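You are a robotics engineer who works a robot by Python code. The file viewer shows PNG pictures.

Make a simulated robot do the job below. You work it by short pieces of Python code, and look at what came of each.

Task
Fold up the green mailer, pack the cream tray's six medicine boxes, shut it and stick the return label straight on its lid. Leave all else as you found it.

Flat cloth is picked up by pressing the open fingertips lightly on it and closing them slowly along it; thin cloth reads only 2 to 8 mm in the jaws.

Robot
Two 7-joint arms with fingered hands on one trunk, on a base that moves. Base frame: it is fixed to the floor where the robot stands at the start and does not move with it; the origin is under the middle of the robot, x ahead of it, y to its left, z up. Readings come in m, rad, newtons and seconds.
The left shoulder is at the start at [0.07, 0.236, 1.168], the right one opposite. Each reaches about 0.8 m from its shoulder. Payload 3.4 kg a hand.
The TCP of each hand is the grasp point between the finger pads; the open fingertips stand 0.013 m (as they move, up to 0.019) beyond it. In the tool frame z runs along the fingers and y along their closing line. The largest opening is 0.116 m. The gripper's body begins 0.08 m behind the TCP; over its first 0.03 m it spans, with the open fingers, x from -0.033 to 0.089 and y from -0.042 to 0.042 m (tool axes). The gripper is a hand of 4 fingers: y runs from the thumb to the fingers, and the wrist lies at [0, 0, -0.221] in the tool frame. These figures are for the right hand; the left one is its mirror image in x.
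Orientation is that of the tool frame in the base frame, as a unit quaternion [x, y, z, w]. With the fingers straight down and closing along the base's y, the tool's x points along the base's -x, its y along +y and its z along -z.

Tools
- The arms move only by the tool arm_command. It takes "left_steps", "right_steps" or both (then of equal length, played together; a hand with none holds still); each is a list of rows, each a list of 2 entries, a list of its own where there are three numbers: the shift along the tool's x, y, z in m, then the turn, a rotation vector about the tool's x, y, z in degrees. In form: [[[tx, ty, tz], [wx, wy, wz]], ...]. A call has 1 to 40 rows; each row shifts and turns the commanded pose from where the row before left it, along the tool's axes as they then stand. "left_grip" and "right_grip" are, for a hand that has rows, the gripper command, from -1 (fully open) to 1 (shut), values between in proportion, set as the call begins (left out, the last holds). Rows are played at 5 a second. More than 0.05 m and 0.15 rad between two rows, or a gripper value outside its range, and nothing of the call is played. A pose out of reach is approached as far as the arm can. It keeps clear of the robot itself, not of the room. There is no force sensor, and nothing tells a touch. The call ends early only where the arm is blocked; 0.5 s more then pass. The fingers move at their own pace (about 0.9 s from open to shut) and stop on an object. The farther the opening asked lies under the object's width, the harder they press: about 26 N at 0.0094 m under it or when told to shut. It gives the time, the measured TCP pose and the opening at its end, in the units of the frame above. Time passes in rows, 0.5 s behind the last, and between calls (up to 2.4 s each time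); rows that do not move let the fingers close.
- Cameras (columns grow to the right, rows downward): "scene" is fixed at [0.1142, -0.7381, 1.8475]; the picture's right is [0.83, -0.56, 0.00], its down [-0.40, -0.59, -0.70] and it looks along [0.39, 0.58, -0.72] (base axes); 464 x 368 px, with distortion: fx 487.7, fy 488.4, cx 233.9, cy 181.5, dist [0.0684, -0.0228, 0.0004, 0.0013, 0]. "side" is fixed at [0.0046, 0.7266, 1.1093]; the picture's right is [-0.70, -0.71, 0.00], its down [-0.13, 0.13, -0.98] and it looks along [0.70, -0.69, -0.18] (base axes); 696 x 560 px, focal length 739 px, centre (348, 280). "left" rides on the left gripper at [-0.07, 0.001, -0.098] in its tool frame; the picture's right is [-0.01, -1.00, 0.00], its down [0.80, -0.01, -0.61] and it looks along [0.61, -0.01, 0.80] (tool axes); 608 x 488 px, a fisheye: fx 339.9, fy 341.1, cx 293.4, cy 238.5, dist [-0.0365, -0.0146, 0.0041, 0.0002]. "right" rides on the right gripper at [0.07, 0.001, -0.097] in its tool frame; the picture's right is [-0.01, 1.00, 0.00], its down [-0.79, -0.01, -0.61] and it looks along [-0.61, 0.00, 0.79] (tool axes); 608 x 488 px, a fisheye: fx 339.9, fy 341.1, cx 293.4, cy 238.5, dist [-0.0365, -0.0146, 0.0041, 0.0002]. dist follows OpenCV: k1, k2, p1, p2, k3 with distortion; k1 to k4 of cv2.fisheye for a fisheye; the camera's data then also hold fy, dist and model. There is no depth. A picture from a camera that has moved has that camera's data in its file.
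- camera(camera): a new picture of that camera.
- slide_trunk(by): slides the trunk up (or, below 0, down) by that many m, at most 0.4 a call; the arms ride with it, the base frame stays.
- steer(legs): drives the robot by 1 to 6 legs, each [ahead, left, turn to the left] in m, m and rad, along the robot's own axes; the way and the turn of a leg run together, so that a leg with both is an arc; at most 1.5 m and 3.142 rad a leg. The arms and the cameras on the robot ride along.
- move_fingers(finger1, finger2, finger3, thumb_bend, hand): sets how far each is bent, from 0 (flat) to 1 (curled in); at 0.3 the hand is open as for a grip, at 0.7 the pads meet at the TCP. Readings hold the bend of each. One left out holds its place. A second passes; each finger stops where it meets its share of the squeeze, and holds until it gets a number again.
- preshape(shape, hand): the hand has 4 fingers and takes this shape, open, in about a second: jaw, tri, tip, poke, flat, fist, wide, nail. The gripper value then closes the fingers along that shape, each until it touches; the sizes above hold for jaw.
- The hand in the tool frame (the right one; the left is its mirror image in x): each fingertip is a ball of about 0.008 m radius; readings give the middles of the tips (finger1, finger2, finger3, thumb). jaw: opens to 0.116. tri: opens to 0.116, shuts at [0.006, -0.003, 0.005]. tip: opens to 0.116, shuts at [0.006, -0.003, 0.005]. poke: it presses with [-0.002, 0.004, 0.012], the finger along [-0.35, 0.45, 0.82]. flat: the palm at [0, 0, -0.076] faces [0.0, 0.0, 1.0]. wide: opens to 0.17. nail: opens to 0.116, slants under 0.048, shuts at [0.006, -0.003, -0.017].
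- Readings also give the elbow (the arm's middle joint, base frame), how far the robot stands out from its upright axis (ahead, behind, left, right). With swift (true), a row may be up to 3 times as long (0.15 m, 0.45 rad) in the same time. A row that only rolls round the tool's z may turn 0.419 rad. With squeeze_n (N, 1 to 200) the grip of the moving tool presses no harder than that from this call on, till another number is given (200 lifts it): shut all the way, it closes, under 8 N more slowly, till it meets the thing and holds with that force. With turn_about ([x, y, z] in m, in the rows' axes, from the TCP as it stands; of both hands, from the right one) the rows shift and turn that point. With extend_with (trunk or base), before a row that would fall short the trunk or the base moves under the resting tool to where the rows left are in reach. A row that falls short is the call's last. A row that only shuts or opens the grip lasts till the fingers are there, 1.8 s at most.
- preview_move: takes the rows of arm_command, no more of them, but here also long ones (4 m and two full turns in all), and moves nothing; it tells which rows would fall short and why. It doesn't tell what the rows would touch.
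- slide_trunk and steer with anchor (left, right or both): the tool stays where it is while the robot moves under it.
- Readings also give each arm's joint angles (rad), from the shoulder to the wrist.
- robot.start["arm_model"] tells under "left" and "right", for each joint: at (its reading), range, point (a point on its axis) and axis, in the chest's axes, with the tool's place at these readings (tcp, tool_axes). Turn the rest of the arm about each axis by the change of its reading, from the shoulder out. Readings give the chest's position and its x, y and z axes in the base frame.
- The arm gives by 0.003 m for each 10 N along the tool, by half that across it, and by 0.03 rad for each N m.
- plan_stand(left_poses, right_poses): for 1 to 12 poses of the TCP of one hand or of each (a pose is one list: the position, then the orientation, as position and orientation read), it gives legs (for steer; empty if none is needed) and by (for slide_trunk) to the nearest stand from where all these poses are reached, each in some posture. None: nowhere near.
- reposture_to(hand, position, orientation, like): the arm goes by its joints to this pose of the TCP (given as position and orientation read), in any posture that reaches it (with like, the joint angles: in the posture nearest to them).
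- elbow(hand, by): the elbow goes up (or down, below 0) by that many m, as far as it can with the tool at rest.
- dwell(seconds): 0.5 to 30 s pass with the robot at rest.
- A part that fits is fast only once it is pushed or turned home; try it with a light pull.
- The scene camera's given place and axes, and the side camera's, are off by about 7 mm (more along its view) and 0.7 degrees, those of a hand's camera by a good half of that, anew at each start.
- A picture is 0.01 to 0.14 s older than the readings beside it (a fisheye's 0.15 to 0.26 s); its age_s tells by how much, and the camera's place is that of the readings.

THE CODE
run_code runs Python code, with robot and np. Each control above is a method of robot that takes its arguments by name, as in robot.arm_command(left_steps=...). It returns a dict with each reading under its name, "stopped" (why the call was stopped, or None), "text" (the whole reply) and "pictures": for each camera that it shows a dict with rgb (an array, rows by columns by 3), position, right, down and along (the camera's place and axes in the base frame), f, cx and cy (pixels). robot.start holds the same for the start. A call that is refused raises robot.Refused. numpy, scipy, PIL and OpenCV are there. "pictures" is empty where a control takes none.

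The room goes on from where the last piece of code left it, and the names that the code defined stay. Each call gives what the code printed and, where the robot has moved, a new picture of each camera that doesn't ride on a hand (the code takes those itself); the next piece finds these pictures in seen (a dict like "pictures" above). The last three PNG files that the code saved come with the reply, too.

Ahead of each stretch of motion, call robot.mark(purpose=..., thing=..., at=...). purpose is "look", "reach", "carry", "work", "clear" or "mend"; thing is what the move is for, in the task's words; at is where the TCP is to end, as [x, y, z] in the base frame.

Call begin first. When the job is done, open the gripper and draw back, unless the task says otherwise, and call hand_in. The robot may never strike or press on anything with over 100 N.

Request:
begin()

```text
The code runs in /workdir/runs/start0.
t: 0.0
left_position: [0.4746, 0.3461, 1.073]
left_orientation: [0.0, 1.0, 0.0, -0.001]
left_width: 0.1163
left_shape: jaw
left_bend: [0.3, 0.3, 0.3, 0.3]
left_fingertips: [[-0.019, 0.0658, 0.0051], [0.0195, 0.0658, 0.0051], [0.0194, -0.0665, 0.005], [-0.0192, -0.0657, 0.0046]]
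left_joint angles: [1.464, 1.072, -1.038, 1.641, -1.595, 2.011, -1.019]
left_elbow: [0.221, 0.4649, 1.1662]
right_position: [0.4052, -0.0725, 1.0906]
right_orientation: [0.0, 1.0, 0.0, -0.001]
right_width: 0.1161
right_shape: jaw
right_bend: [0.3, 0.3, 0.3, 0.3]
right_fingertips: [[0.0188, 0.0666, 0.0046], [-0.019, 0.0661, 0.0048], [-0.0194, -0.0656, 0.0052], [0.019, -0.066, 0.0051]]
right_joint angles: [1.573, 0.468, -1.114, 1.833, 1.698, -2.011, -0.176]
right_elbow: [0.325, -0.3385, 1.1839]
trunk travel left (down, up): [-0.675, 0.265]
robot x, y, heading: [0.0025, 0.0017, -0.002]
stands out: [0.572, 0.263, 0.536, 0.404]
chest position: [0.0037, 0.0014, 1.1683]
chest axes: [[1.0, 0.0, -0.0029], [0.0, 1.0, -0.0009], [0.0029, 0.0009, 1.0]]
at 0 s; pictures: scene, side
```

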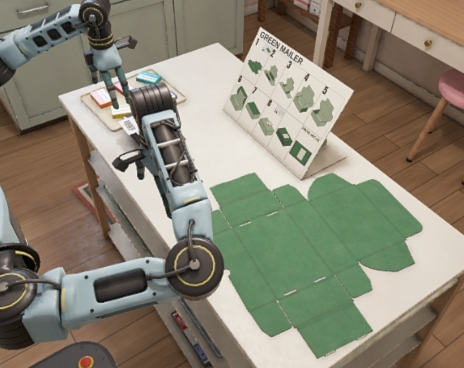

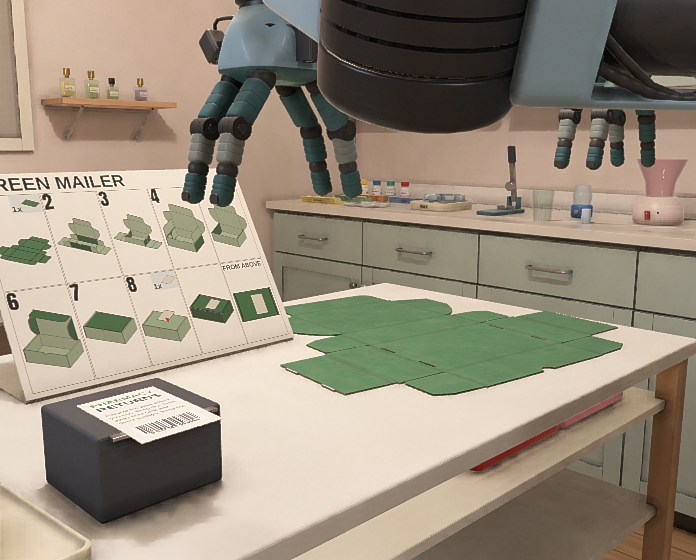

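```python
import numpy as np, cv2, json
from PIL import Image
print(robot.start.keys())
print(robot.start['arm_model'])
P={}
for c in ['scene','side','left','right']:
    r=robot.camera(camera=c)
    p=r['pictures'][c]; P[c]=p
    print(c,{k:v for k,v in p.items() if k!='rgb'})
def save(name,rgb,s=1):
    im=Image.fromarray(rgb)
    if s!=1: im=im.resize((int(im.width*s),int(im.height*s)),Image.LANCZOS)
    im.save(name)
save('scene.png',P['scene']['rgb'],3)
save('left.png',P['left']['rgb'],2)
save('right.png',P['right']['rgb'],2)
print([m for m in dir(robot) if not m.startswith('_')])
```

```text
dict_keys(['stopped', 'text', 't', 'left_position', 'left_orientation', 'left_width', 'left_shape', 'left_bend', 'left_fingertips', 'left_joint angles', 'left_elbow', 'right_position', 'right_orientation', 'right_width', 'right_shape', 'right_bend', 'right_fingertips', 'right_joint angles', 'right_elbow', 'trunk travel left (down, up)', 'robot x, y, heading', 'stands out', 'chest position', 'chest axes', 'pictures', 'arm_model'])
{'left': {'at': [1.46485, 1.07093, -1.0383, 1.64078, -1.59453, 2.01062, -1.02014], 'range': [[-1.15192, 2.96706], [-0.40143, 2.56563], [-2.56563, 2.56563], [0.03491, 2.51327], [-2.86234, 2.86234], [-2.00713, 2.00713], [-3.00197, 3.00197]], 'point': [[0.0667, 0.1681, 0.0004], [0.0667, 0.235, 0.0005], [0.1058, 0.307, -0.0035], [0.2201, 0.4632, -0.0005], [0.3101, 0.4415, 0.0406], [0.4688, 0.3437, 0.1292], [0.469, 0.3438, 0.0742]], 'axis': [[0.0, -1.0, -0.0009], [0.103, -0.0009, 0.9947], [-0.4767, -0.8777, 0.0486], [0.3545, -0.2425, -0.903], [-0.7691, 0.4736, -0.4291], [0.5232, 0.8522, 0.0028], [-0.0046, -0.0005, 1.0]], 'slides': [False, False, False, False, False, False, False], 'tcp': [0.4698, 0.3439, -0.0923], 'tool_axes': [[-1.0, -0.0001, -0.0046], [-0.0001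, 1.0, 0.0005], [0.0046, 0.0005, -1.0]]}, 'right': {'at': [1.57307, 0.4681, -1.11404, 1.83329, 1.69803, -2.01097, -0.1768], 'range': [[-1.15192, 2.96706], [-0.40143, 2.56563], [-2.56563, 2.56563], [0.03491, 2.51327], [-2.86234, 2.86234], [-2.00713, 2.00713], [-3.00197, 3.00197]], 'point': [[0.0667, -0.1703, 0.0001], [0.0667, -0.2372, 0.0001], [0.1399, -0.2742, 0.0004], [0.3223, -0.3376, 0.0139], [0.3653, -0.2577, 0.0589], [0.3977, -0.0739, 0.1471], [0.398, -0.0739, 0.0921]], 'axis': [[0.0, -1.0, -0.0009], [0.0052, 0.0009, -1.0], [0.8924, -0.4511, 0.0042], [-0.2036, -0.3945, 0.8961], [0.1572, 0.8902, 0.4276], [0.9844, -0.176, 0.0046], [0.0048, 0.0008, -1.0]], 'slides': [False, False, False, False, False, False, False], 'tcp': [0.3988, -0.0738, -0.0743], 'tool_axes': [[-1.0, 0.0001, -0.0048], [0.0001, 1.0, 0.0008], [0.0048, 0.0008, -1.0]]}}
scene {'position': array([ 0.1142, -0.7381,  1.8475]), 'right': array([ 0.8268, -0.5624,  0.    ]), 'down': array([-0.4031, -0.5926, -0.6974]), 'along': array([ 0.3923,  0.5766, -0.7167]), 'f': 487.7, 'cx': 233.9, 'cy': 181.5, 'fy': 488.4, 'dist': array([ 0.0684, -0.0228,  0.0004,  0.0013,  0.    ]), 'model': 'radial', 'age_s': 0.055}
side {'position': array([0.0046, 0.7266, 1.1093]), 'right': array([-0.7031, -0.711 ,  0.    ]), 'down': array([-0.1276,  0.1262, -0.9838]), 'along': array([ 0.6995, -0.6917, -0.1794]), 'f': 739.2, 'cx': 348.0, 'cy': 280.0, 'age_s': 0.046}
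left {'position': array([0.5464, 0.3471, 1.1707]), 'right': array([ 1.03e-02, -1.00e+00, -8.00e-04]), 'down': array([-0.7939, -0.0086,  0.608 ]), 'along': array([-0.608 , -0.0056, -0.7939]), 'f': 339.9, 'cx': 293.4, 'cy': 238.5, 'fy': 341.1, 'dist': array([-0.0365, -0.0146,  0.0041,  0.0002]), 'model': 'fisheye', 'age_s': 0.216}
right {'position': array([ 0.3351, -0.0704,  1.1895]), 'right': array([ 0.0086,  1.    , -0.0029]), 'down': array([ 0.7946, -0.005 ,  0.6072]), 'along': array([ 0.6071, -0.0075, -0.7946]), 'f': 339.9, 'cx': 293.4, 'cy': 238.5, 'fy': 341.1, 'dist': array([-0.0365, -0.0146,  0.0041,  0.0002]), 'model': 'fisheye', 'age_s': 0.221}
['Refused', 'start']
at 0 s; pictures: scene.png, left.png, right.png
```

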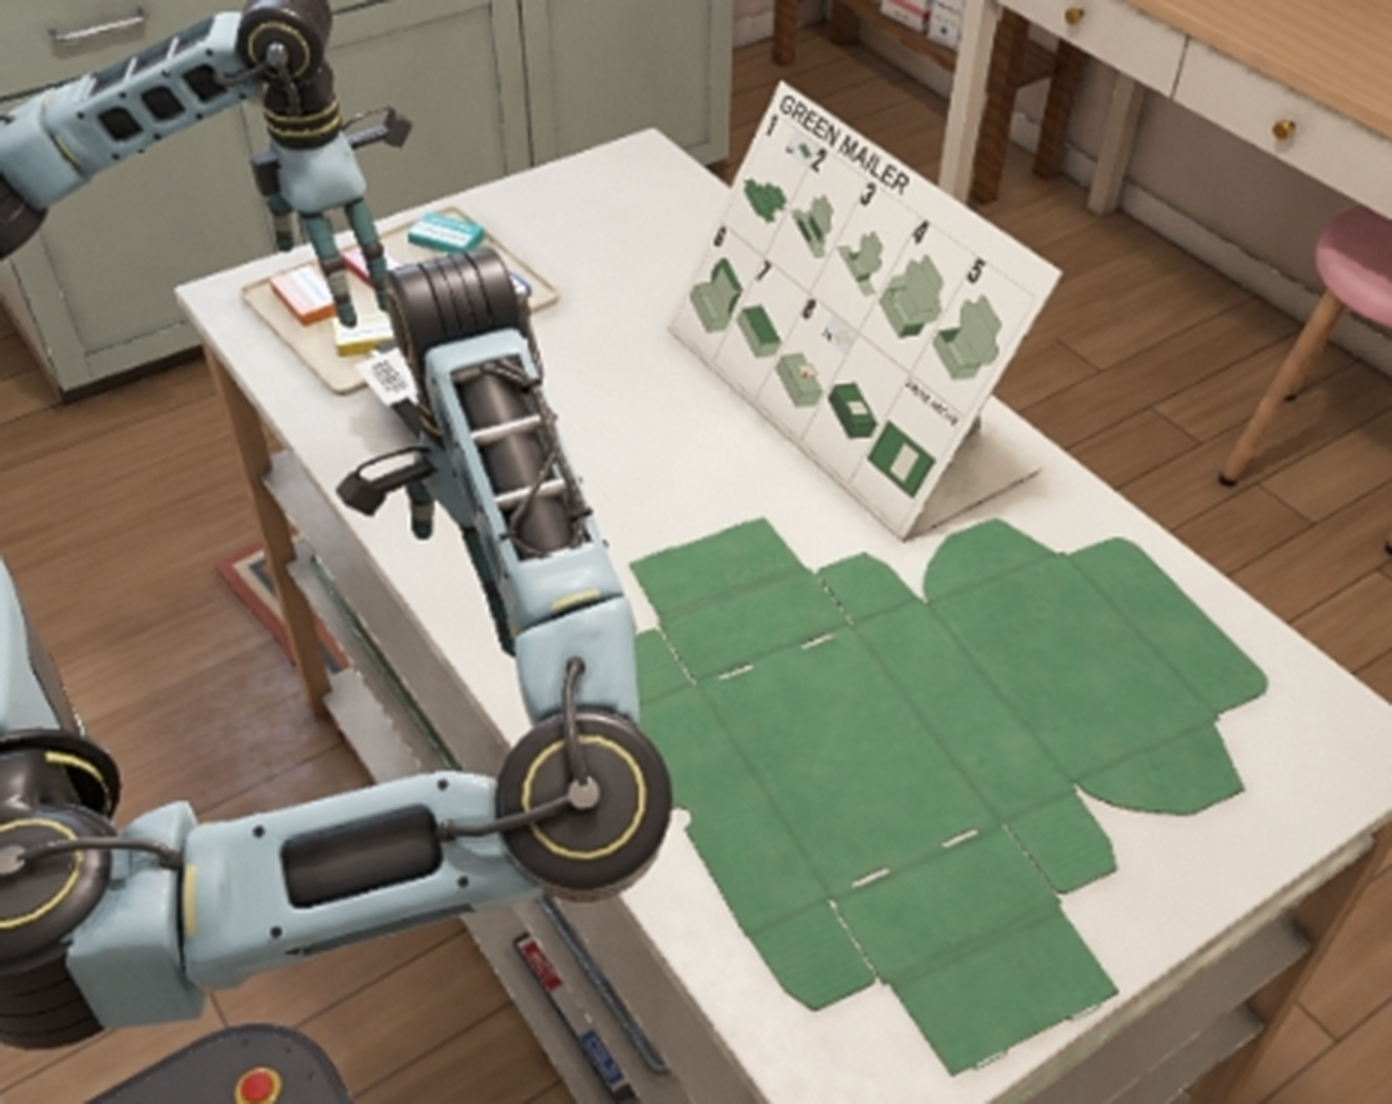

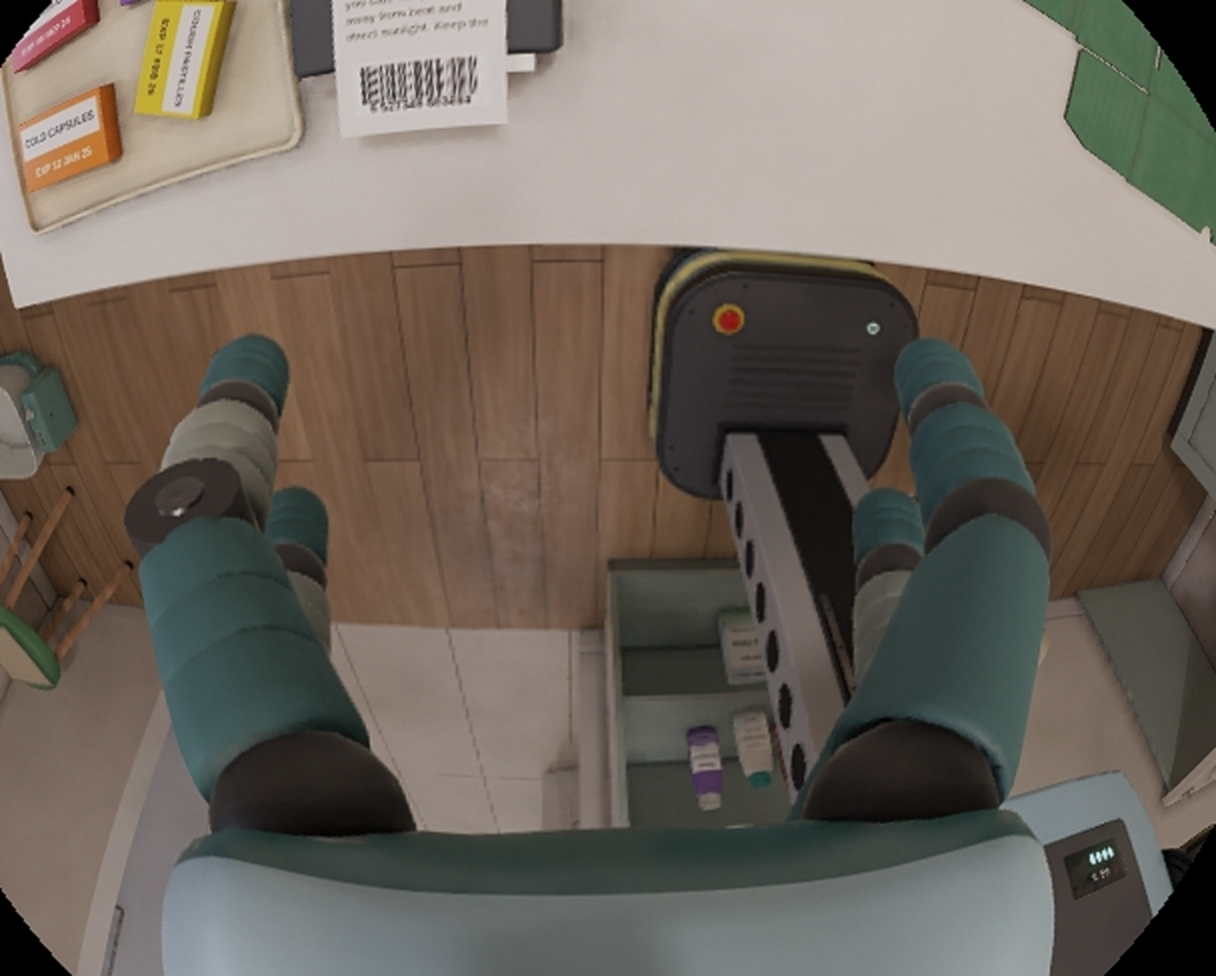

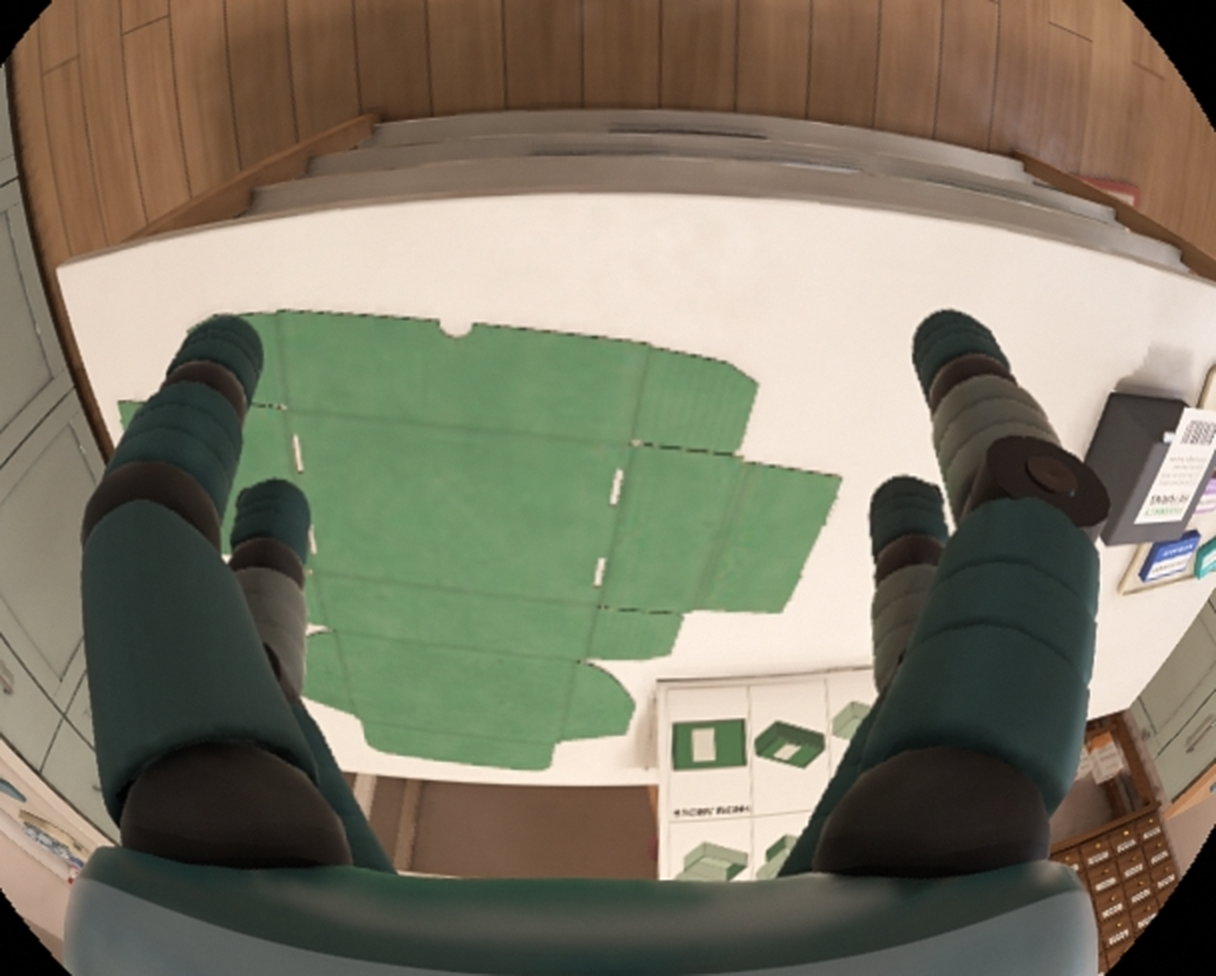

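```python
def crop(name,rgb,x0,y0,x1,y1,s):
    im=Image.fromarray(rgb[y0:y1,x0:x1]); im=im.resize((int(im.width*s),int(im.height*s)),Image.BICUBIC); im.save(name)
def avg(cam,n=6):
    L=[]
    for i in range(n):
        p=robot.camera(camera=cam)['pictures'][cam]; L.append(p['rgb'].astype(float))
    p=dict(p); p['rgb']=np.clip(np.mean(L,0)+.5,0,255).astype(np.uint8); return p
for c in P: P[c]=avg(c,4)
crop('card.png',P['side']['rgb'],0,160,300,410,5)
crop('blank_side.png',P['side']['rgb'],270,275,640,410,4)
crop('label.png',P['side']['rgb'],0,350,260,560,5)
P0=dict(P)
```

```text
at 0 s; pictures: card.png, blank_side.png, label.png
```

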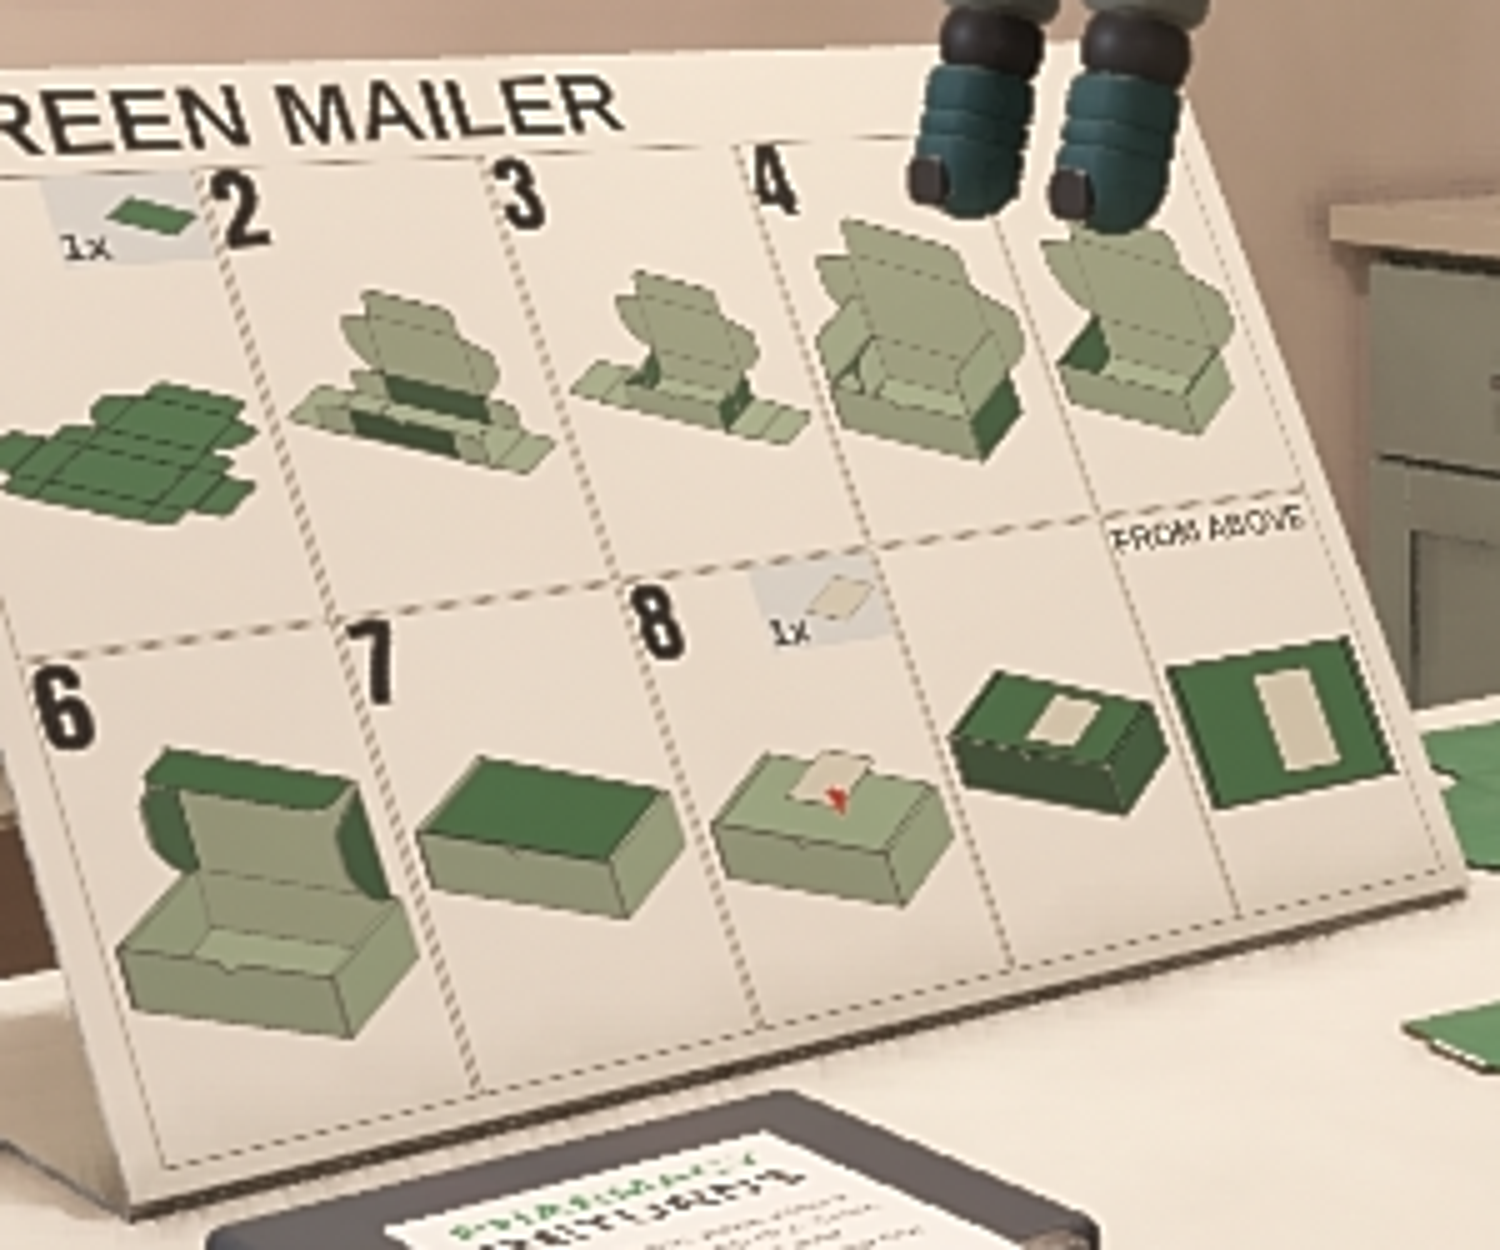

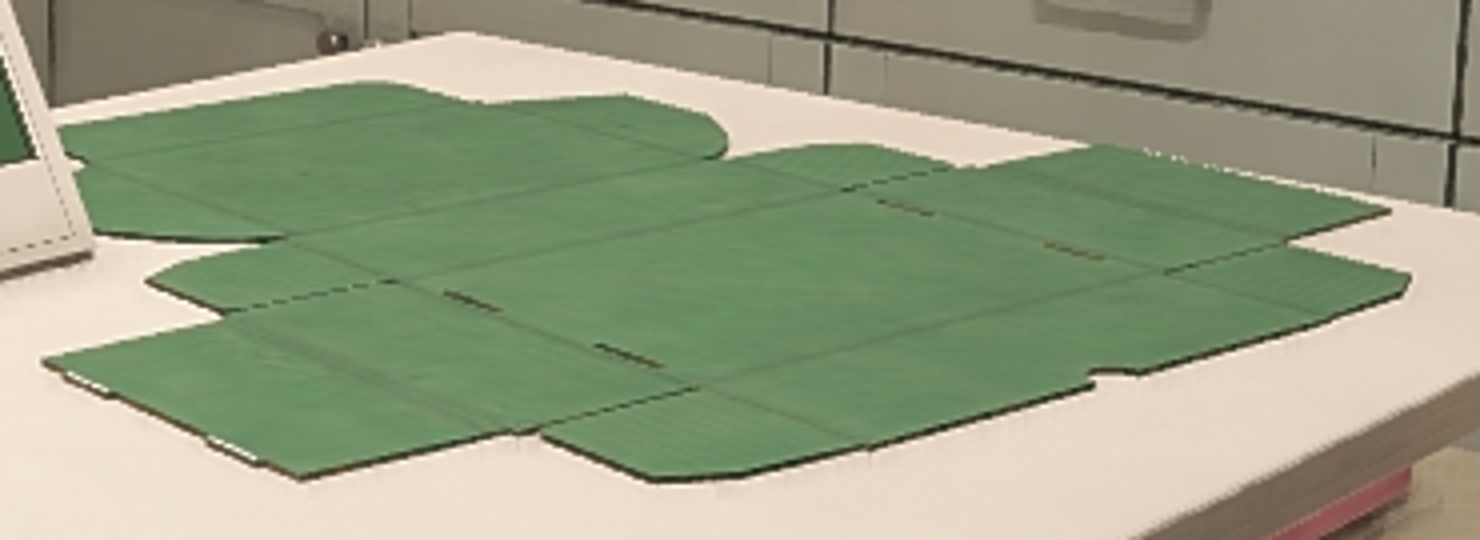

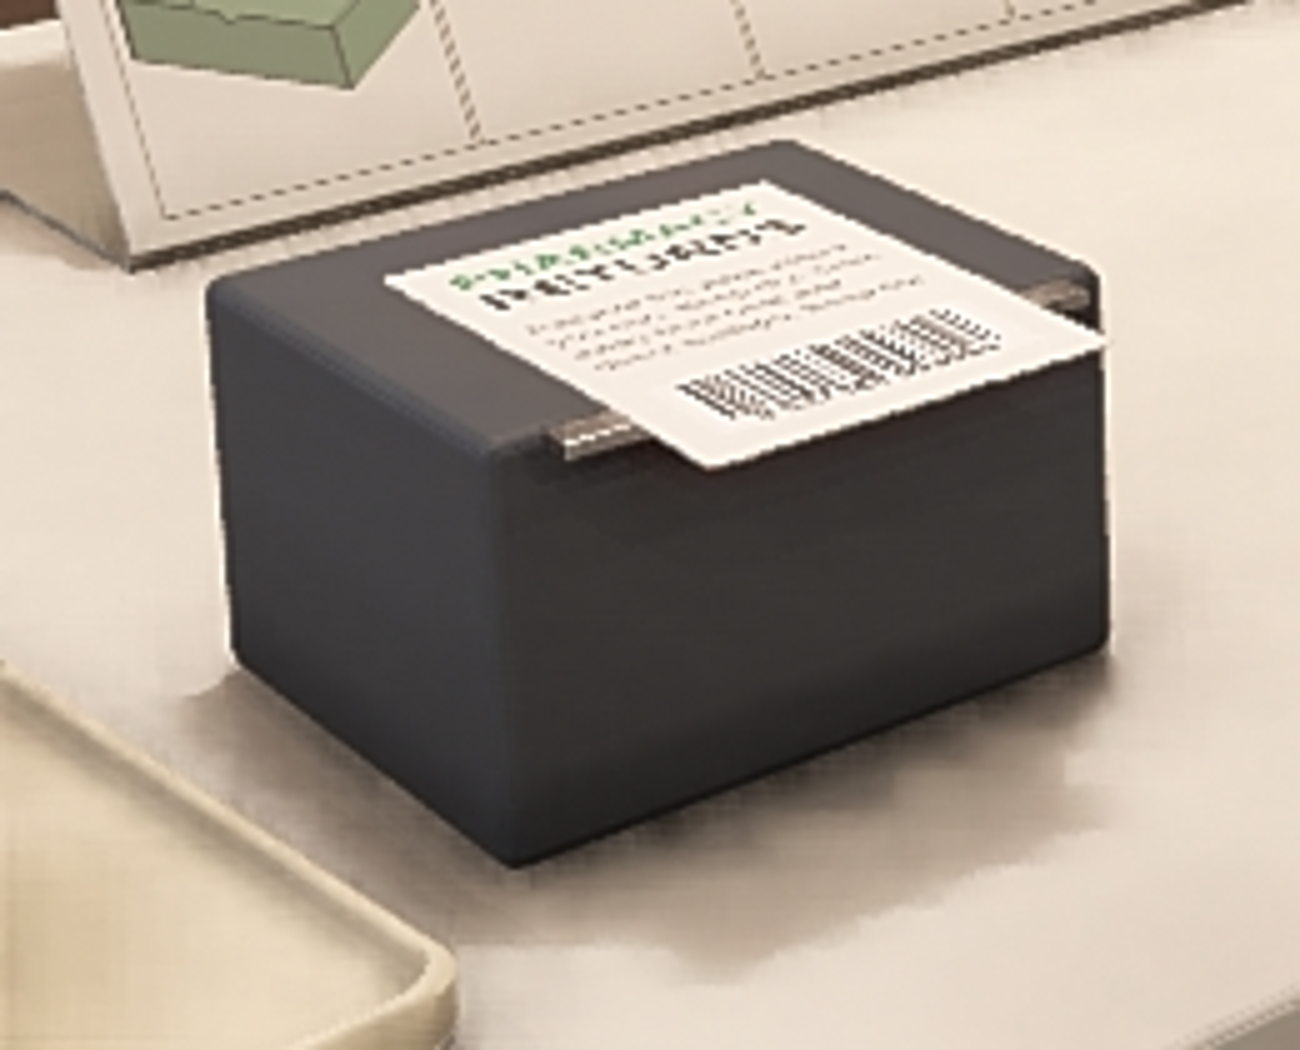

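```python
from scipy.spatial.transform import Rotation as Rot
from scipy.optimize import least_squares
def camR(p):
    R=np.array([p['right'],p['down'],p['along']],float)
    u,s,vt=np.linalg.svd(R); return u@vt
def proj(p,X):
    X=np.atleast_2d(np.array(X,float)); Xc=(X-p['position'])@camR(p).T
    fx=p['f']; fy=p.get('fy',fx); m=p.get('model')
    if m=='fisheye':
        r=np.hypot(Xc[:,0],Xc[:,1]); th=np.arctan2(r,Xc[:,2]); k=p['dist']
        td=th*(1+k[0]*th**2+k[1]*th**4+k[2]*th**6+k[3]*th**8)
        s=td/np.maximum(r,1e-9); x=Xc[:,0]*s; y=Xc[:,1]*s
    else:
        x=Xc[:,0]/Xc[:,2]; y=Xc[:,1]/Xc[:,2]
        if m=='radial':
            k1,k2,p1,p2,k3=p['dist']; r2=x*x+y*y; f=1+k1*r2+k2*r2**2+k3*r2**3
            x,y=x*f+2*p1*x*y+p2*(r2+2*x*x), y*f+p1*(r2+2*y*y)+2*p2*x*y
    return np.c_[fx*x+p['cx'],fy*y+p['cy']]
def ray(p,uv):
    uv=np.atleast_2d(np.array(uv,float)); fx=p['f']; fy=p.get('fy',fx); m=p.get('model')
    x=(uv[:,0]-p['cx'])/fx; y=(uv[:,1]-p['cy'])/fy
    if m=='fisheye':
        td=np.hypot(x,y); th=td.copy(); k=p['dist']
        for i in range(30): th=td/(1+k[0]*th**2+k[1]*th**4+k[2]*th**6+k[3]*th**8)
        s=np.sin(th)/np.maximum(td,1e-9); d=np.c_[x*s,y*s,np.cos(th)]
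    else:
        if m=='radial':
            k1,k2,p1,p2,k3=p['dist']; x0,y0=x.copy(),y.copy()
            for i in range(20):
                r2=x*x+y*y; f=1+k1*r2+k2*r2**2+k3*r2**3
                x=(x0-2*p1*x*y-p2*(r2+2*x*x))/f; y=(y0-p1*(r2+2*y*y)-2*p2*x*y)/f
        d=np.c_[x,y,np.ones_like(x)]; d/=np.linalg.norm(d,axis=1)[:,None]
    return d@camR(p)
def onz(p,uv,z):
    d=ray(p,uv); t=(z-p['position'][2])/d[:,2]; return p['position']+d*t[:,None]
def tri(obs):
    A=np.zeros((3,3));b=np.zeros(3)
    for p,uv in obs:
        d=ray(p,uv)[0]; M=np.eye(3)-np.outer(d,d); A+=M; b+=M@p['position']
    X=np.linalg.solve(A,b)
    return X,[np.round(proj(p,X)[0]-uv,1) for p,uv in obs]
def c2(u,v,s,x0=0,y0=0): return np.array([(u+.5)/s-.5+x0,(v+.5)/s-.5+y0])
sc=lambda u,v:c2(u,v,3); rt=lambda u,v:c2(u,v,2); sd=lambda u,v:c2(u,v,4,270,275)
np.set_printoptions(precision=4,suppress=True,linewidth=160)
pts=[((630,566),(842,477),(300,478)),((765,518),(782,612),(42,360)),((697,683),(637,443),(697,387)),((850,623),(600,607),(395,281)),((832,901),(287,407),(1165,271))]
for a,b,c in pts:
    print(tri([(P['scene'],sc(*a)),(P['right'],rt(*b)),(P['side'],sd(*c))]))
def ortho(p,z,x0,x1,y0,y1,res=0.0005,name=None,grid=0.05):
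    # picture up = +x, right = -y
    xs=np.arange(x1,x0,-res); ys=np.arange(y1,y0,-res)
    Y,X=np.meshgrid(ys,xs); uv=proj(p,np.c_[X.ravel(),Y.ravel(),np.full(X.size,z)]).astype(np.float32)
    im=cv2.remap(p['rgb'],uv[:,0].reshape(X.shape),uv[:,1].reshape(X.shape),cv2.INTER_CUBIC)
    im=np.ascontiguousarray(im)
    if grid:
        for x in np.arange(np.ceil(x0/grid)*grid,x1,grid):
            r=int(round((x1-x)/res)); cv2.line(im,(0,r),(12,r),(255,0,0),1); cv2.putText(im,'%.2f'%x,(14,r+4),0,0.4,(255,0,0),1)
            for y in np.arange(np.ceil(y0/grid)*grid,y1,grid):
                c=int(round((y1-y)/res)); cv2.drawMarker(im,(c,r),(255,0,0),cv2.MARKER_CROSS,5,1)
        for y in np.arange(np.ceil(y0/grid)*grid,y1,grid):
            c=int(round((y1-y)/res)); cv2.putText(im,'%.2f'%y,(c-16,12),0,0.4,(255,0,0),1)
    if name: Image.fromarray(im).save(name)
    return im
```

```text
(array([0.6197, 0.1178, 0.808 ]), [array([ 2.7, -2.1]), array([ 2.4, -4.2]), array([3.7, 1.1])])
(array([0.7668, 0.0975, 0.8092]), [array([ 2.1, -2.1]), array([ 2.2, -2.9]), array([3.8, 1.2])])
(array([ 0.5903, -0.0392,  0.8088]), [array([ 2.1, -2.5]), array([ 0.7, -4. ]), array([2.9, 1.1])])
(array([ 0.7503, -0.0617,  0.8108]), [array([ 2.3, -2.6]), array([ 1.8, -3.8]), array([3.5, 0.4])])
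(array([ 0.5554, -0.2839,  0.809 ]), [array([ 2.4, -3.1]), array([-0.3, -4.1]), array([2.3, 1. ])])
at 0 s; pictures: none, as the robot has not moved
```

```python
for c in ['scene','right','side']:
    ortho(P[c],0.81,0.38,1.10,-0.52,0.2,0.0006,'o_%s.png'%c)
```

```text
at 0 s; pictures: o_scene.png, o_right.png, o_side.png
```

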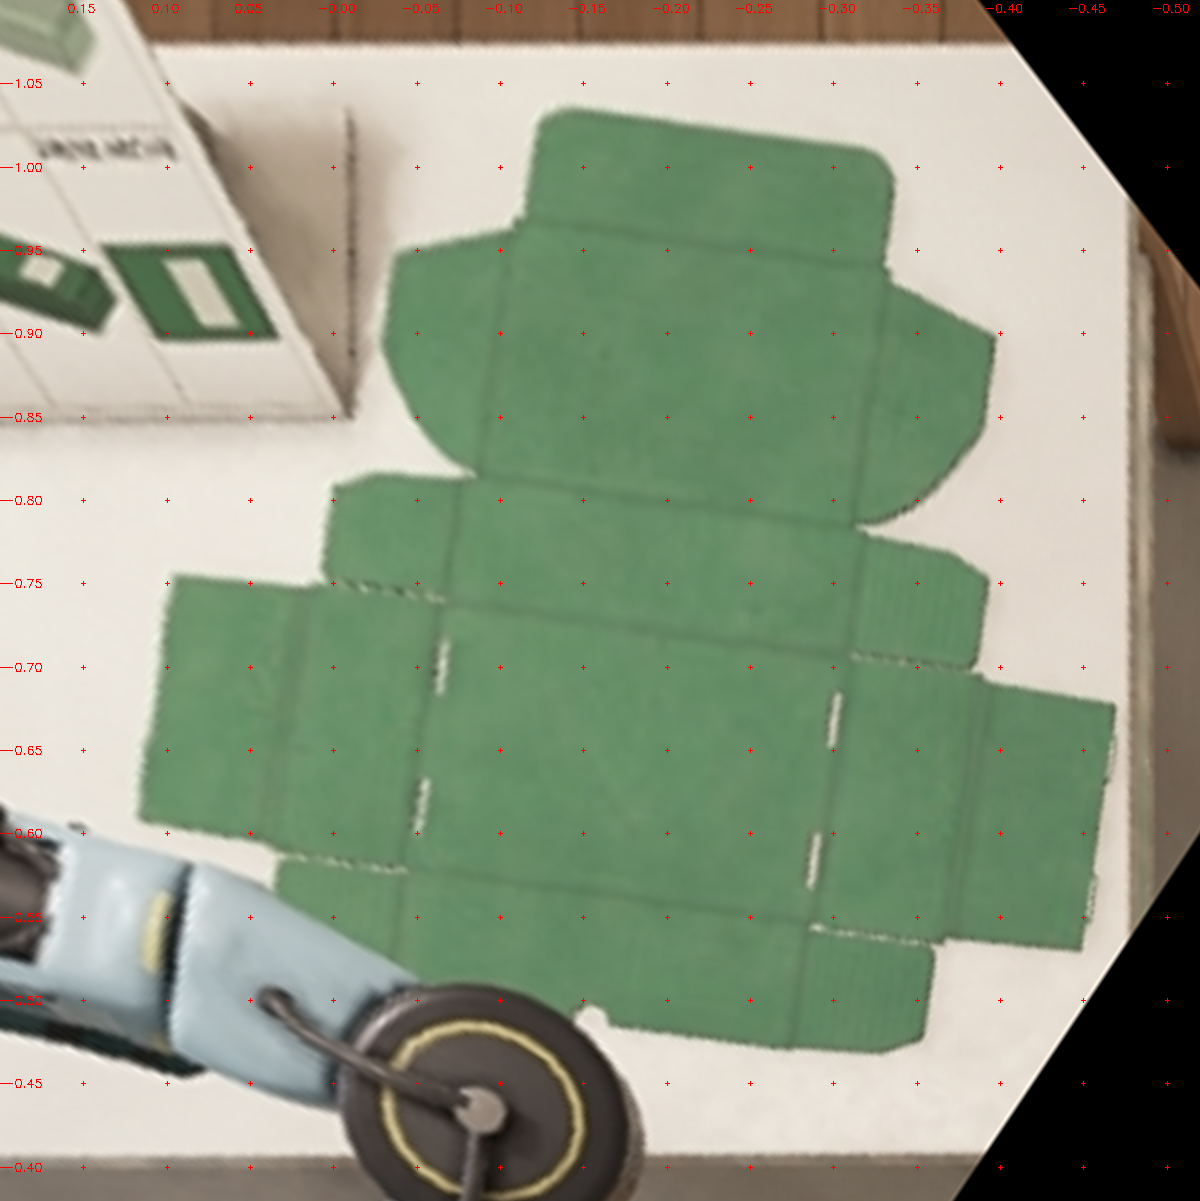

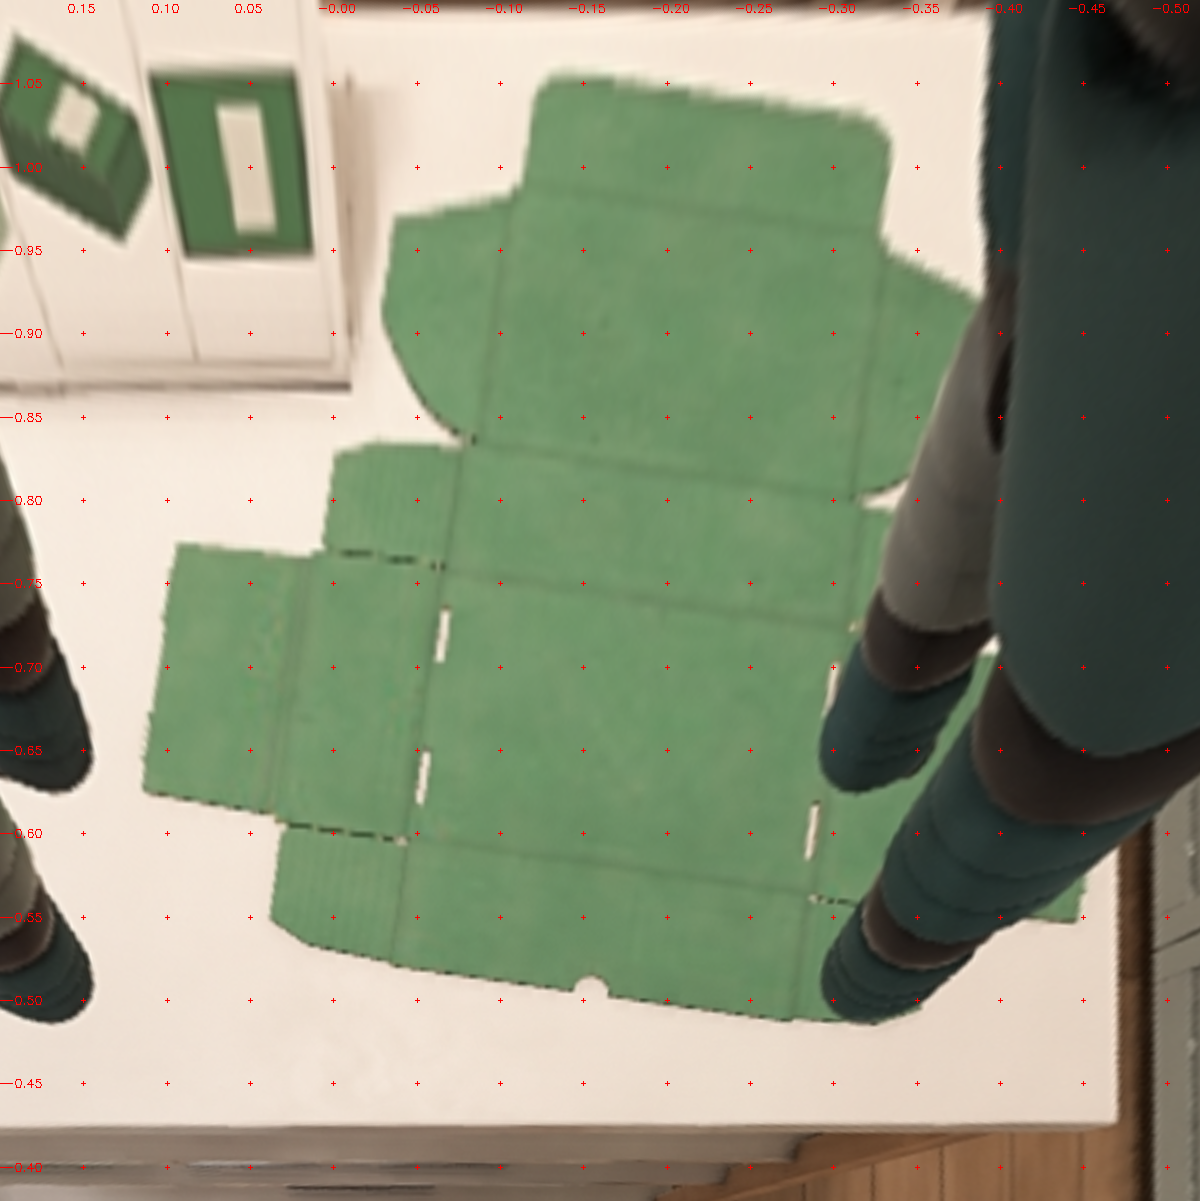

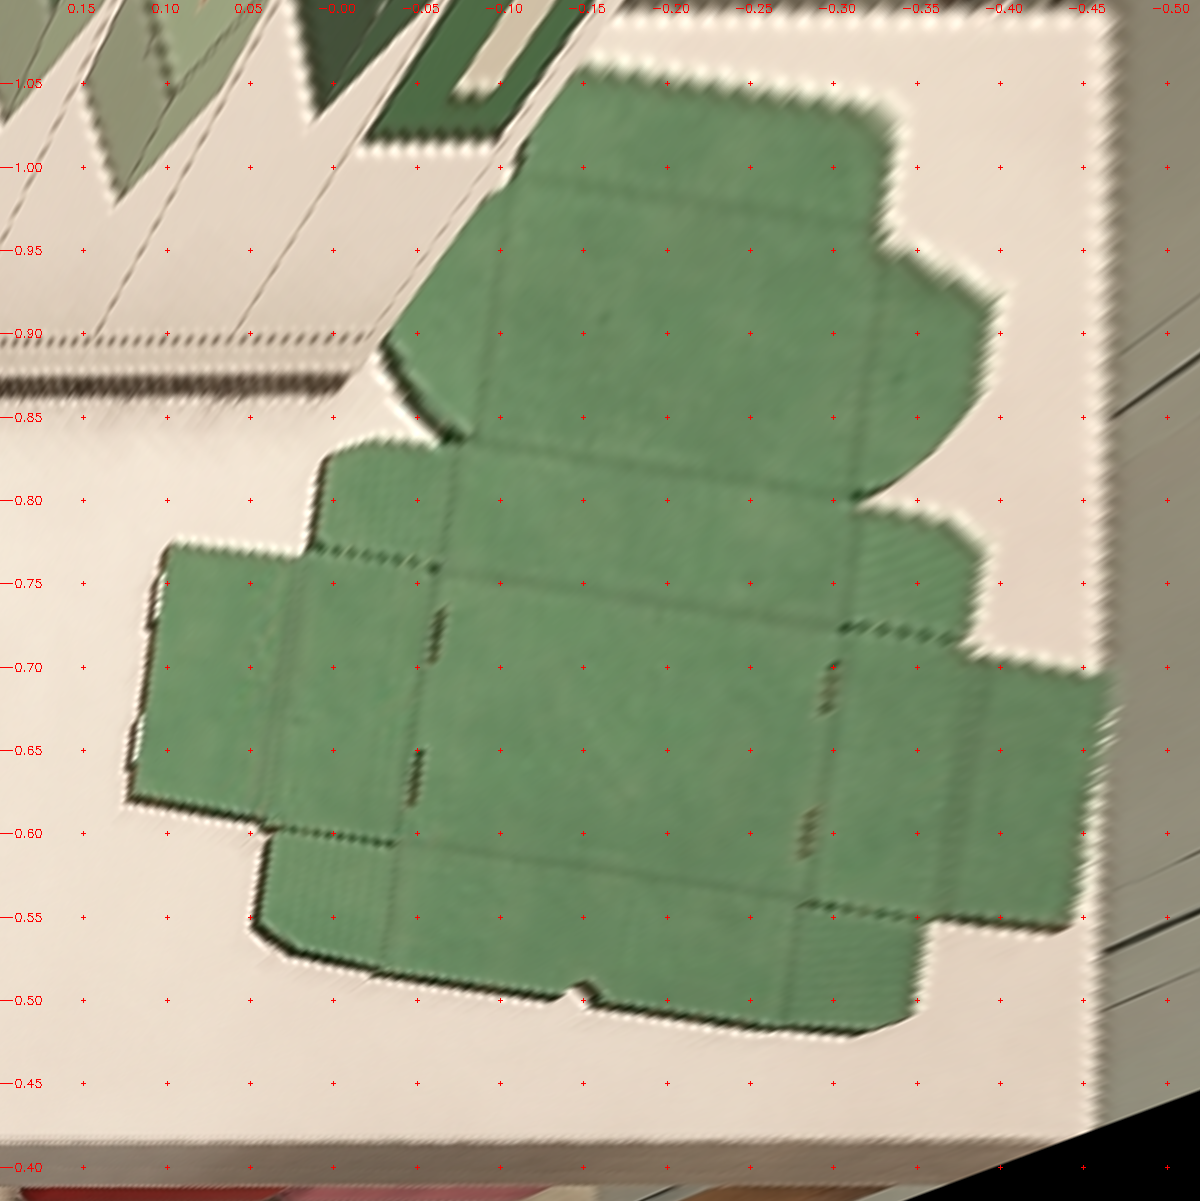

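```python
S=robot.camera(camera='side')
def pose(r,h): return np.array(r[h+'_position'],float),Rot.from_quat(r[h+'_orientation']).as_matrix()
def tipsW(r,h):
    p,R=pose(r,h); return p+np.array(r[h+'_fingertips'])@R.T
print(S['text'])
S0=robot.start
def overlay(p,box,s,pts=(),rad=None,lines=(),name=None,col=(255,0,0)):
    x0,y0,x1,y1=box
    im=np.ascontiguousarray(np.array(Image.fromarray(p['rgb'][y0:y1,x0:x1]).resize((int((x1-x0)*s),int((y1-y0)*s)),Image.BICUBIC)))
    f=lambda uv:((uv-[x0,y0]+.5)*s-.5)
    for X in pts:
        uv=f(proj(p,X)[0]); 
        if not np.all(np.abs(uv)<1e4): continue
        cv2.drawMarker(im,tuple(int(round(t)) for t in uv),col,cv2.MARKER_CROSS,7,1)
        if rad:
            d=X-p['position']; d=d/np.linalg.norm(d); a=np.cross(d,[0.3,0.2,1]); a/=np.linalg.norm(a); b=np.cross(d,a)
            t=np.linspace(0,2*np.pi,40); C=X+rad*(np.outer(np.cos(t),a)+np.outer(np.sin(t),b))
            cv2.polylines(im,[np.round(f(proj(p,C))*16).astype(np.int32)],False,col,1,cv2.LINE_AA,4)
    for L in lines:
        L=np.array(L); Q=np.vstack([np.linspace(L[i],L[i+1],12) for i in range(len(L)-1)])
        uv=f(proj(p,Q))
        if np.all(np.abs(uv)<2e4): cv2.polylines(im,[np.round(uv*16).astype(np.int32)],False,col,1,cv2.LINE_AA,4)
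    if name: Image.fromarray(im).save(name)
    return im
T=list(tipsW(S0,'left'))+list(tipsW(S0,'right'))
a=overlay(P['side'],(170,0,380,220),5,T,0.008,name='a.png')
a=overlay(P['side'],(540,90,670,180),8,T,0.008,name='b.png')
a=overlay(P['scene'],(70,30,200,240),5,T,0.008,name='c.png')
```

```text
taken
at 0 s; pictures: a.png, b.png, c.png
```

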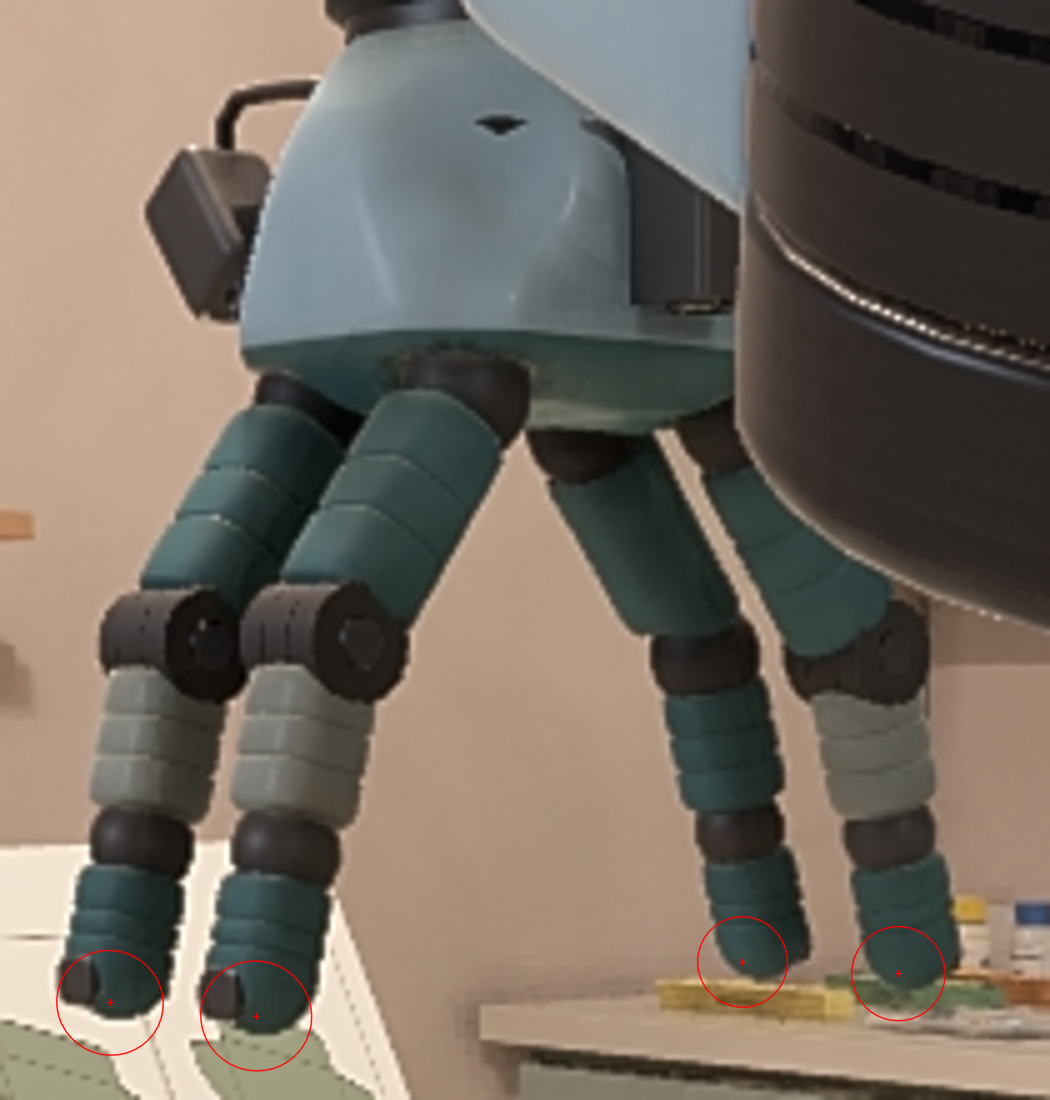

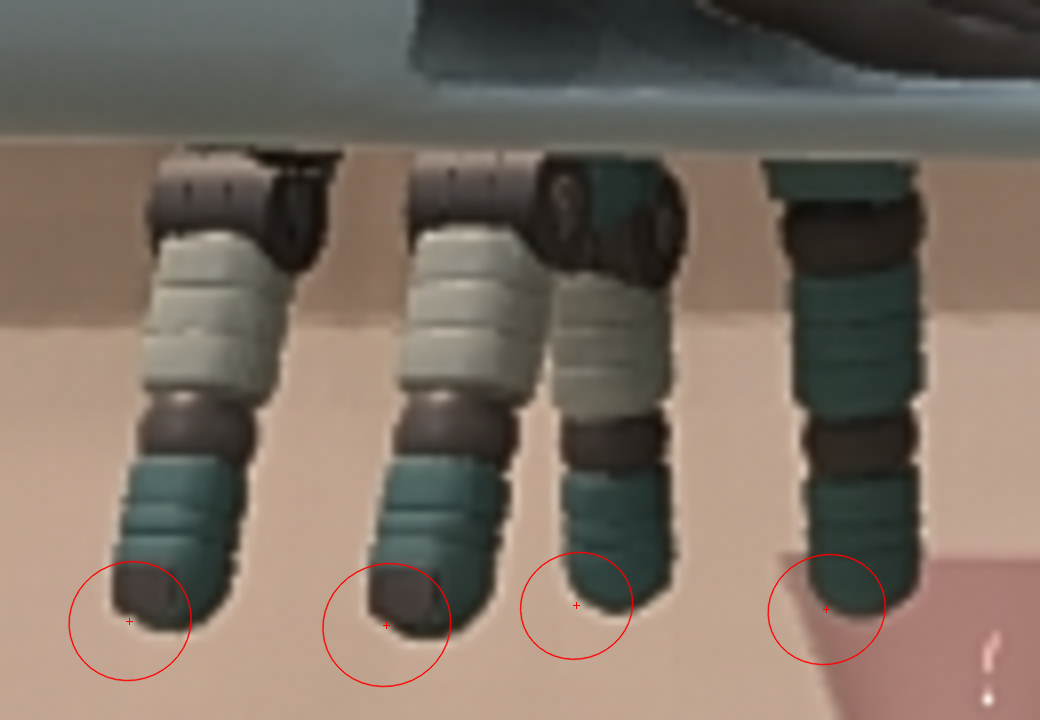

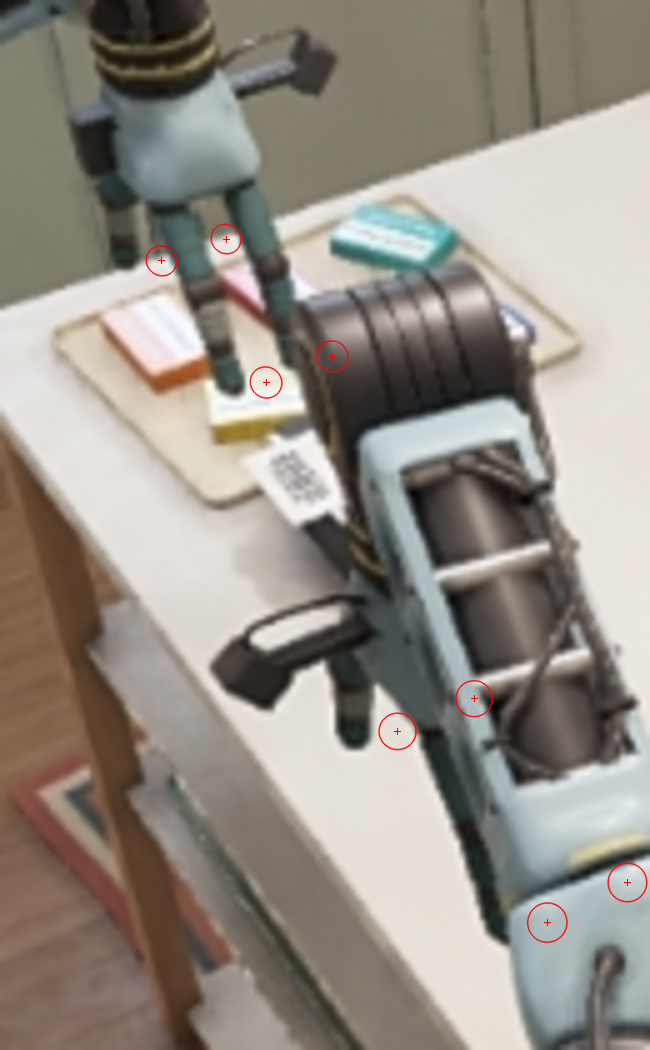

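```python
a=overlay(P['left'],(50,150,170,300),6,tipsW(S0,'left'),0.008)
b=overlay(P['left'],(410,150,530,300),6,tipsW(S0,'left'),0.008)
Image.fromarray(np.hstack([a,b])).save('a.png')
a=overlay(P['right'],(50,140,170,290),6,tipsW(S0,'right'),0.008)
b=overlay(P['right'],(420,140,540,290),6,tipsW(S0,'right'),0.008)
Image.fromarray(np.hstack([a,b])).save('b.png')
for h in ['left','right']:
    p,R=pose(S0,h); print(h,(P[h]['position']-p)@R, camR(P[h])@R)
print({k:v for k,v in S.items() if k!='pictures'})
```

```text
left [-0.0716  0.001  -0.0978] [[-0.0103 -0.9999  0.0008]
 [ 0.7951 -0.0086 -0.6064]
 [ 0.6064 -0.0056  0.7951]]
right [ 0.0703  0.0021 -0.0988] [[-0.0086  1.      0.0029]
 [-0.7934 -0.005  -0.6087]
 [-0.6087 -0.0075  0.7934]]
{'stopped': None, 'text': 'taken', 'taken': ''}
at 0 s; pictures: a.png, b.png
```

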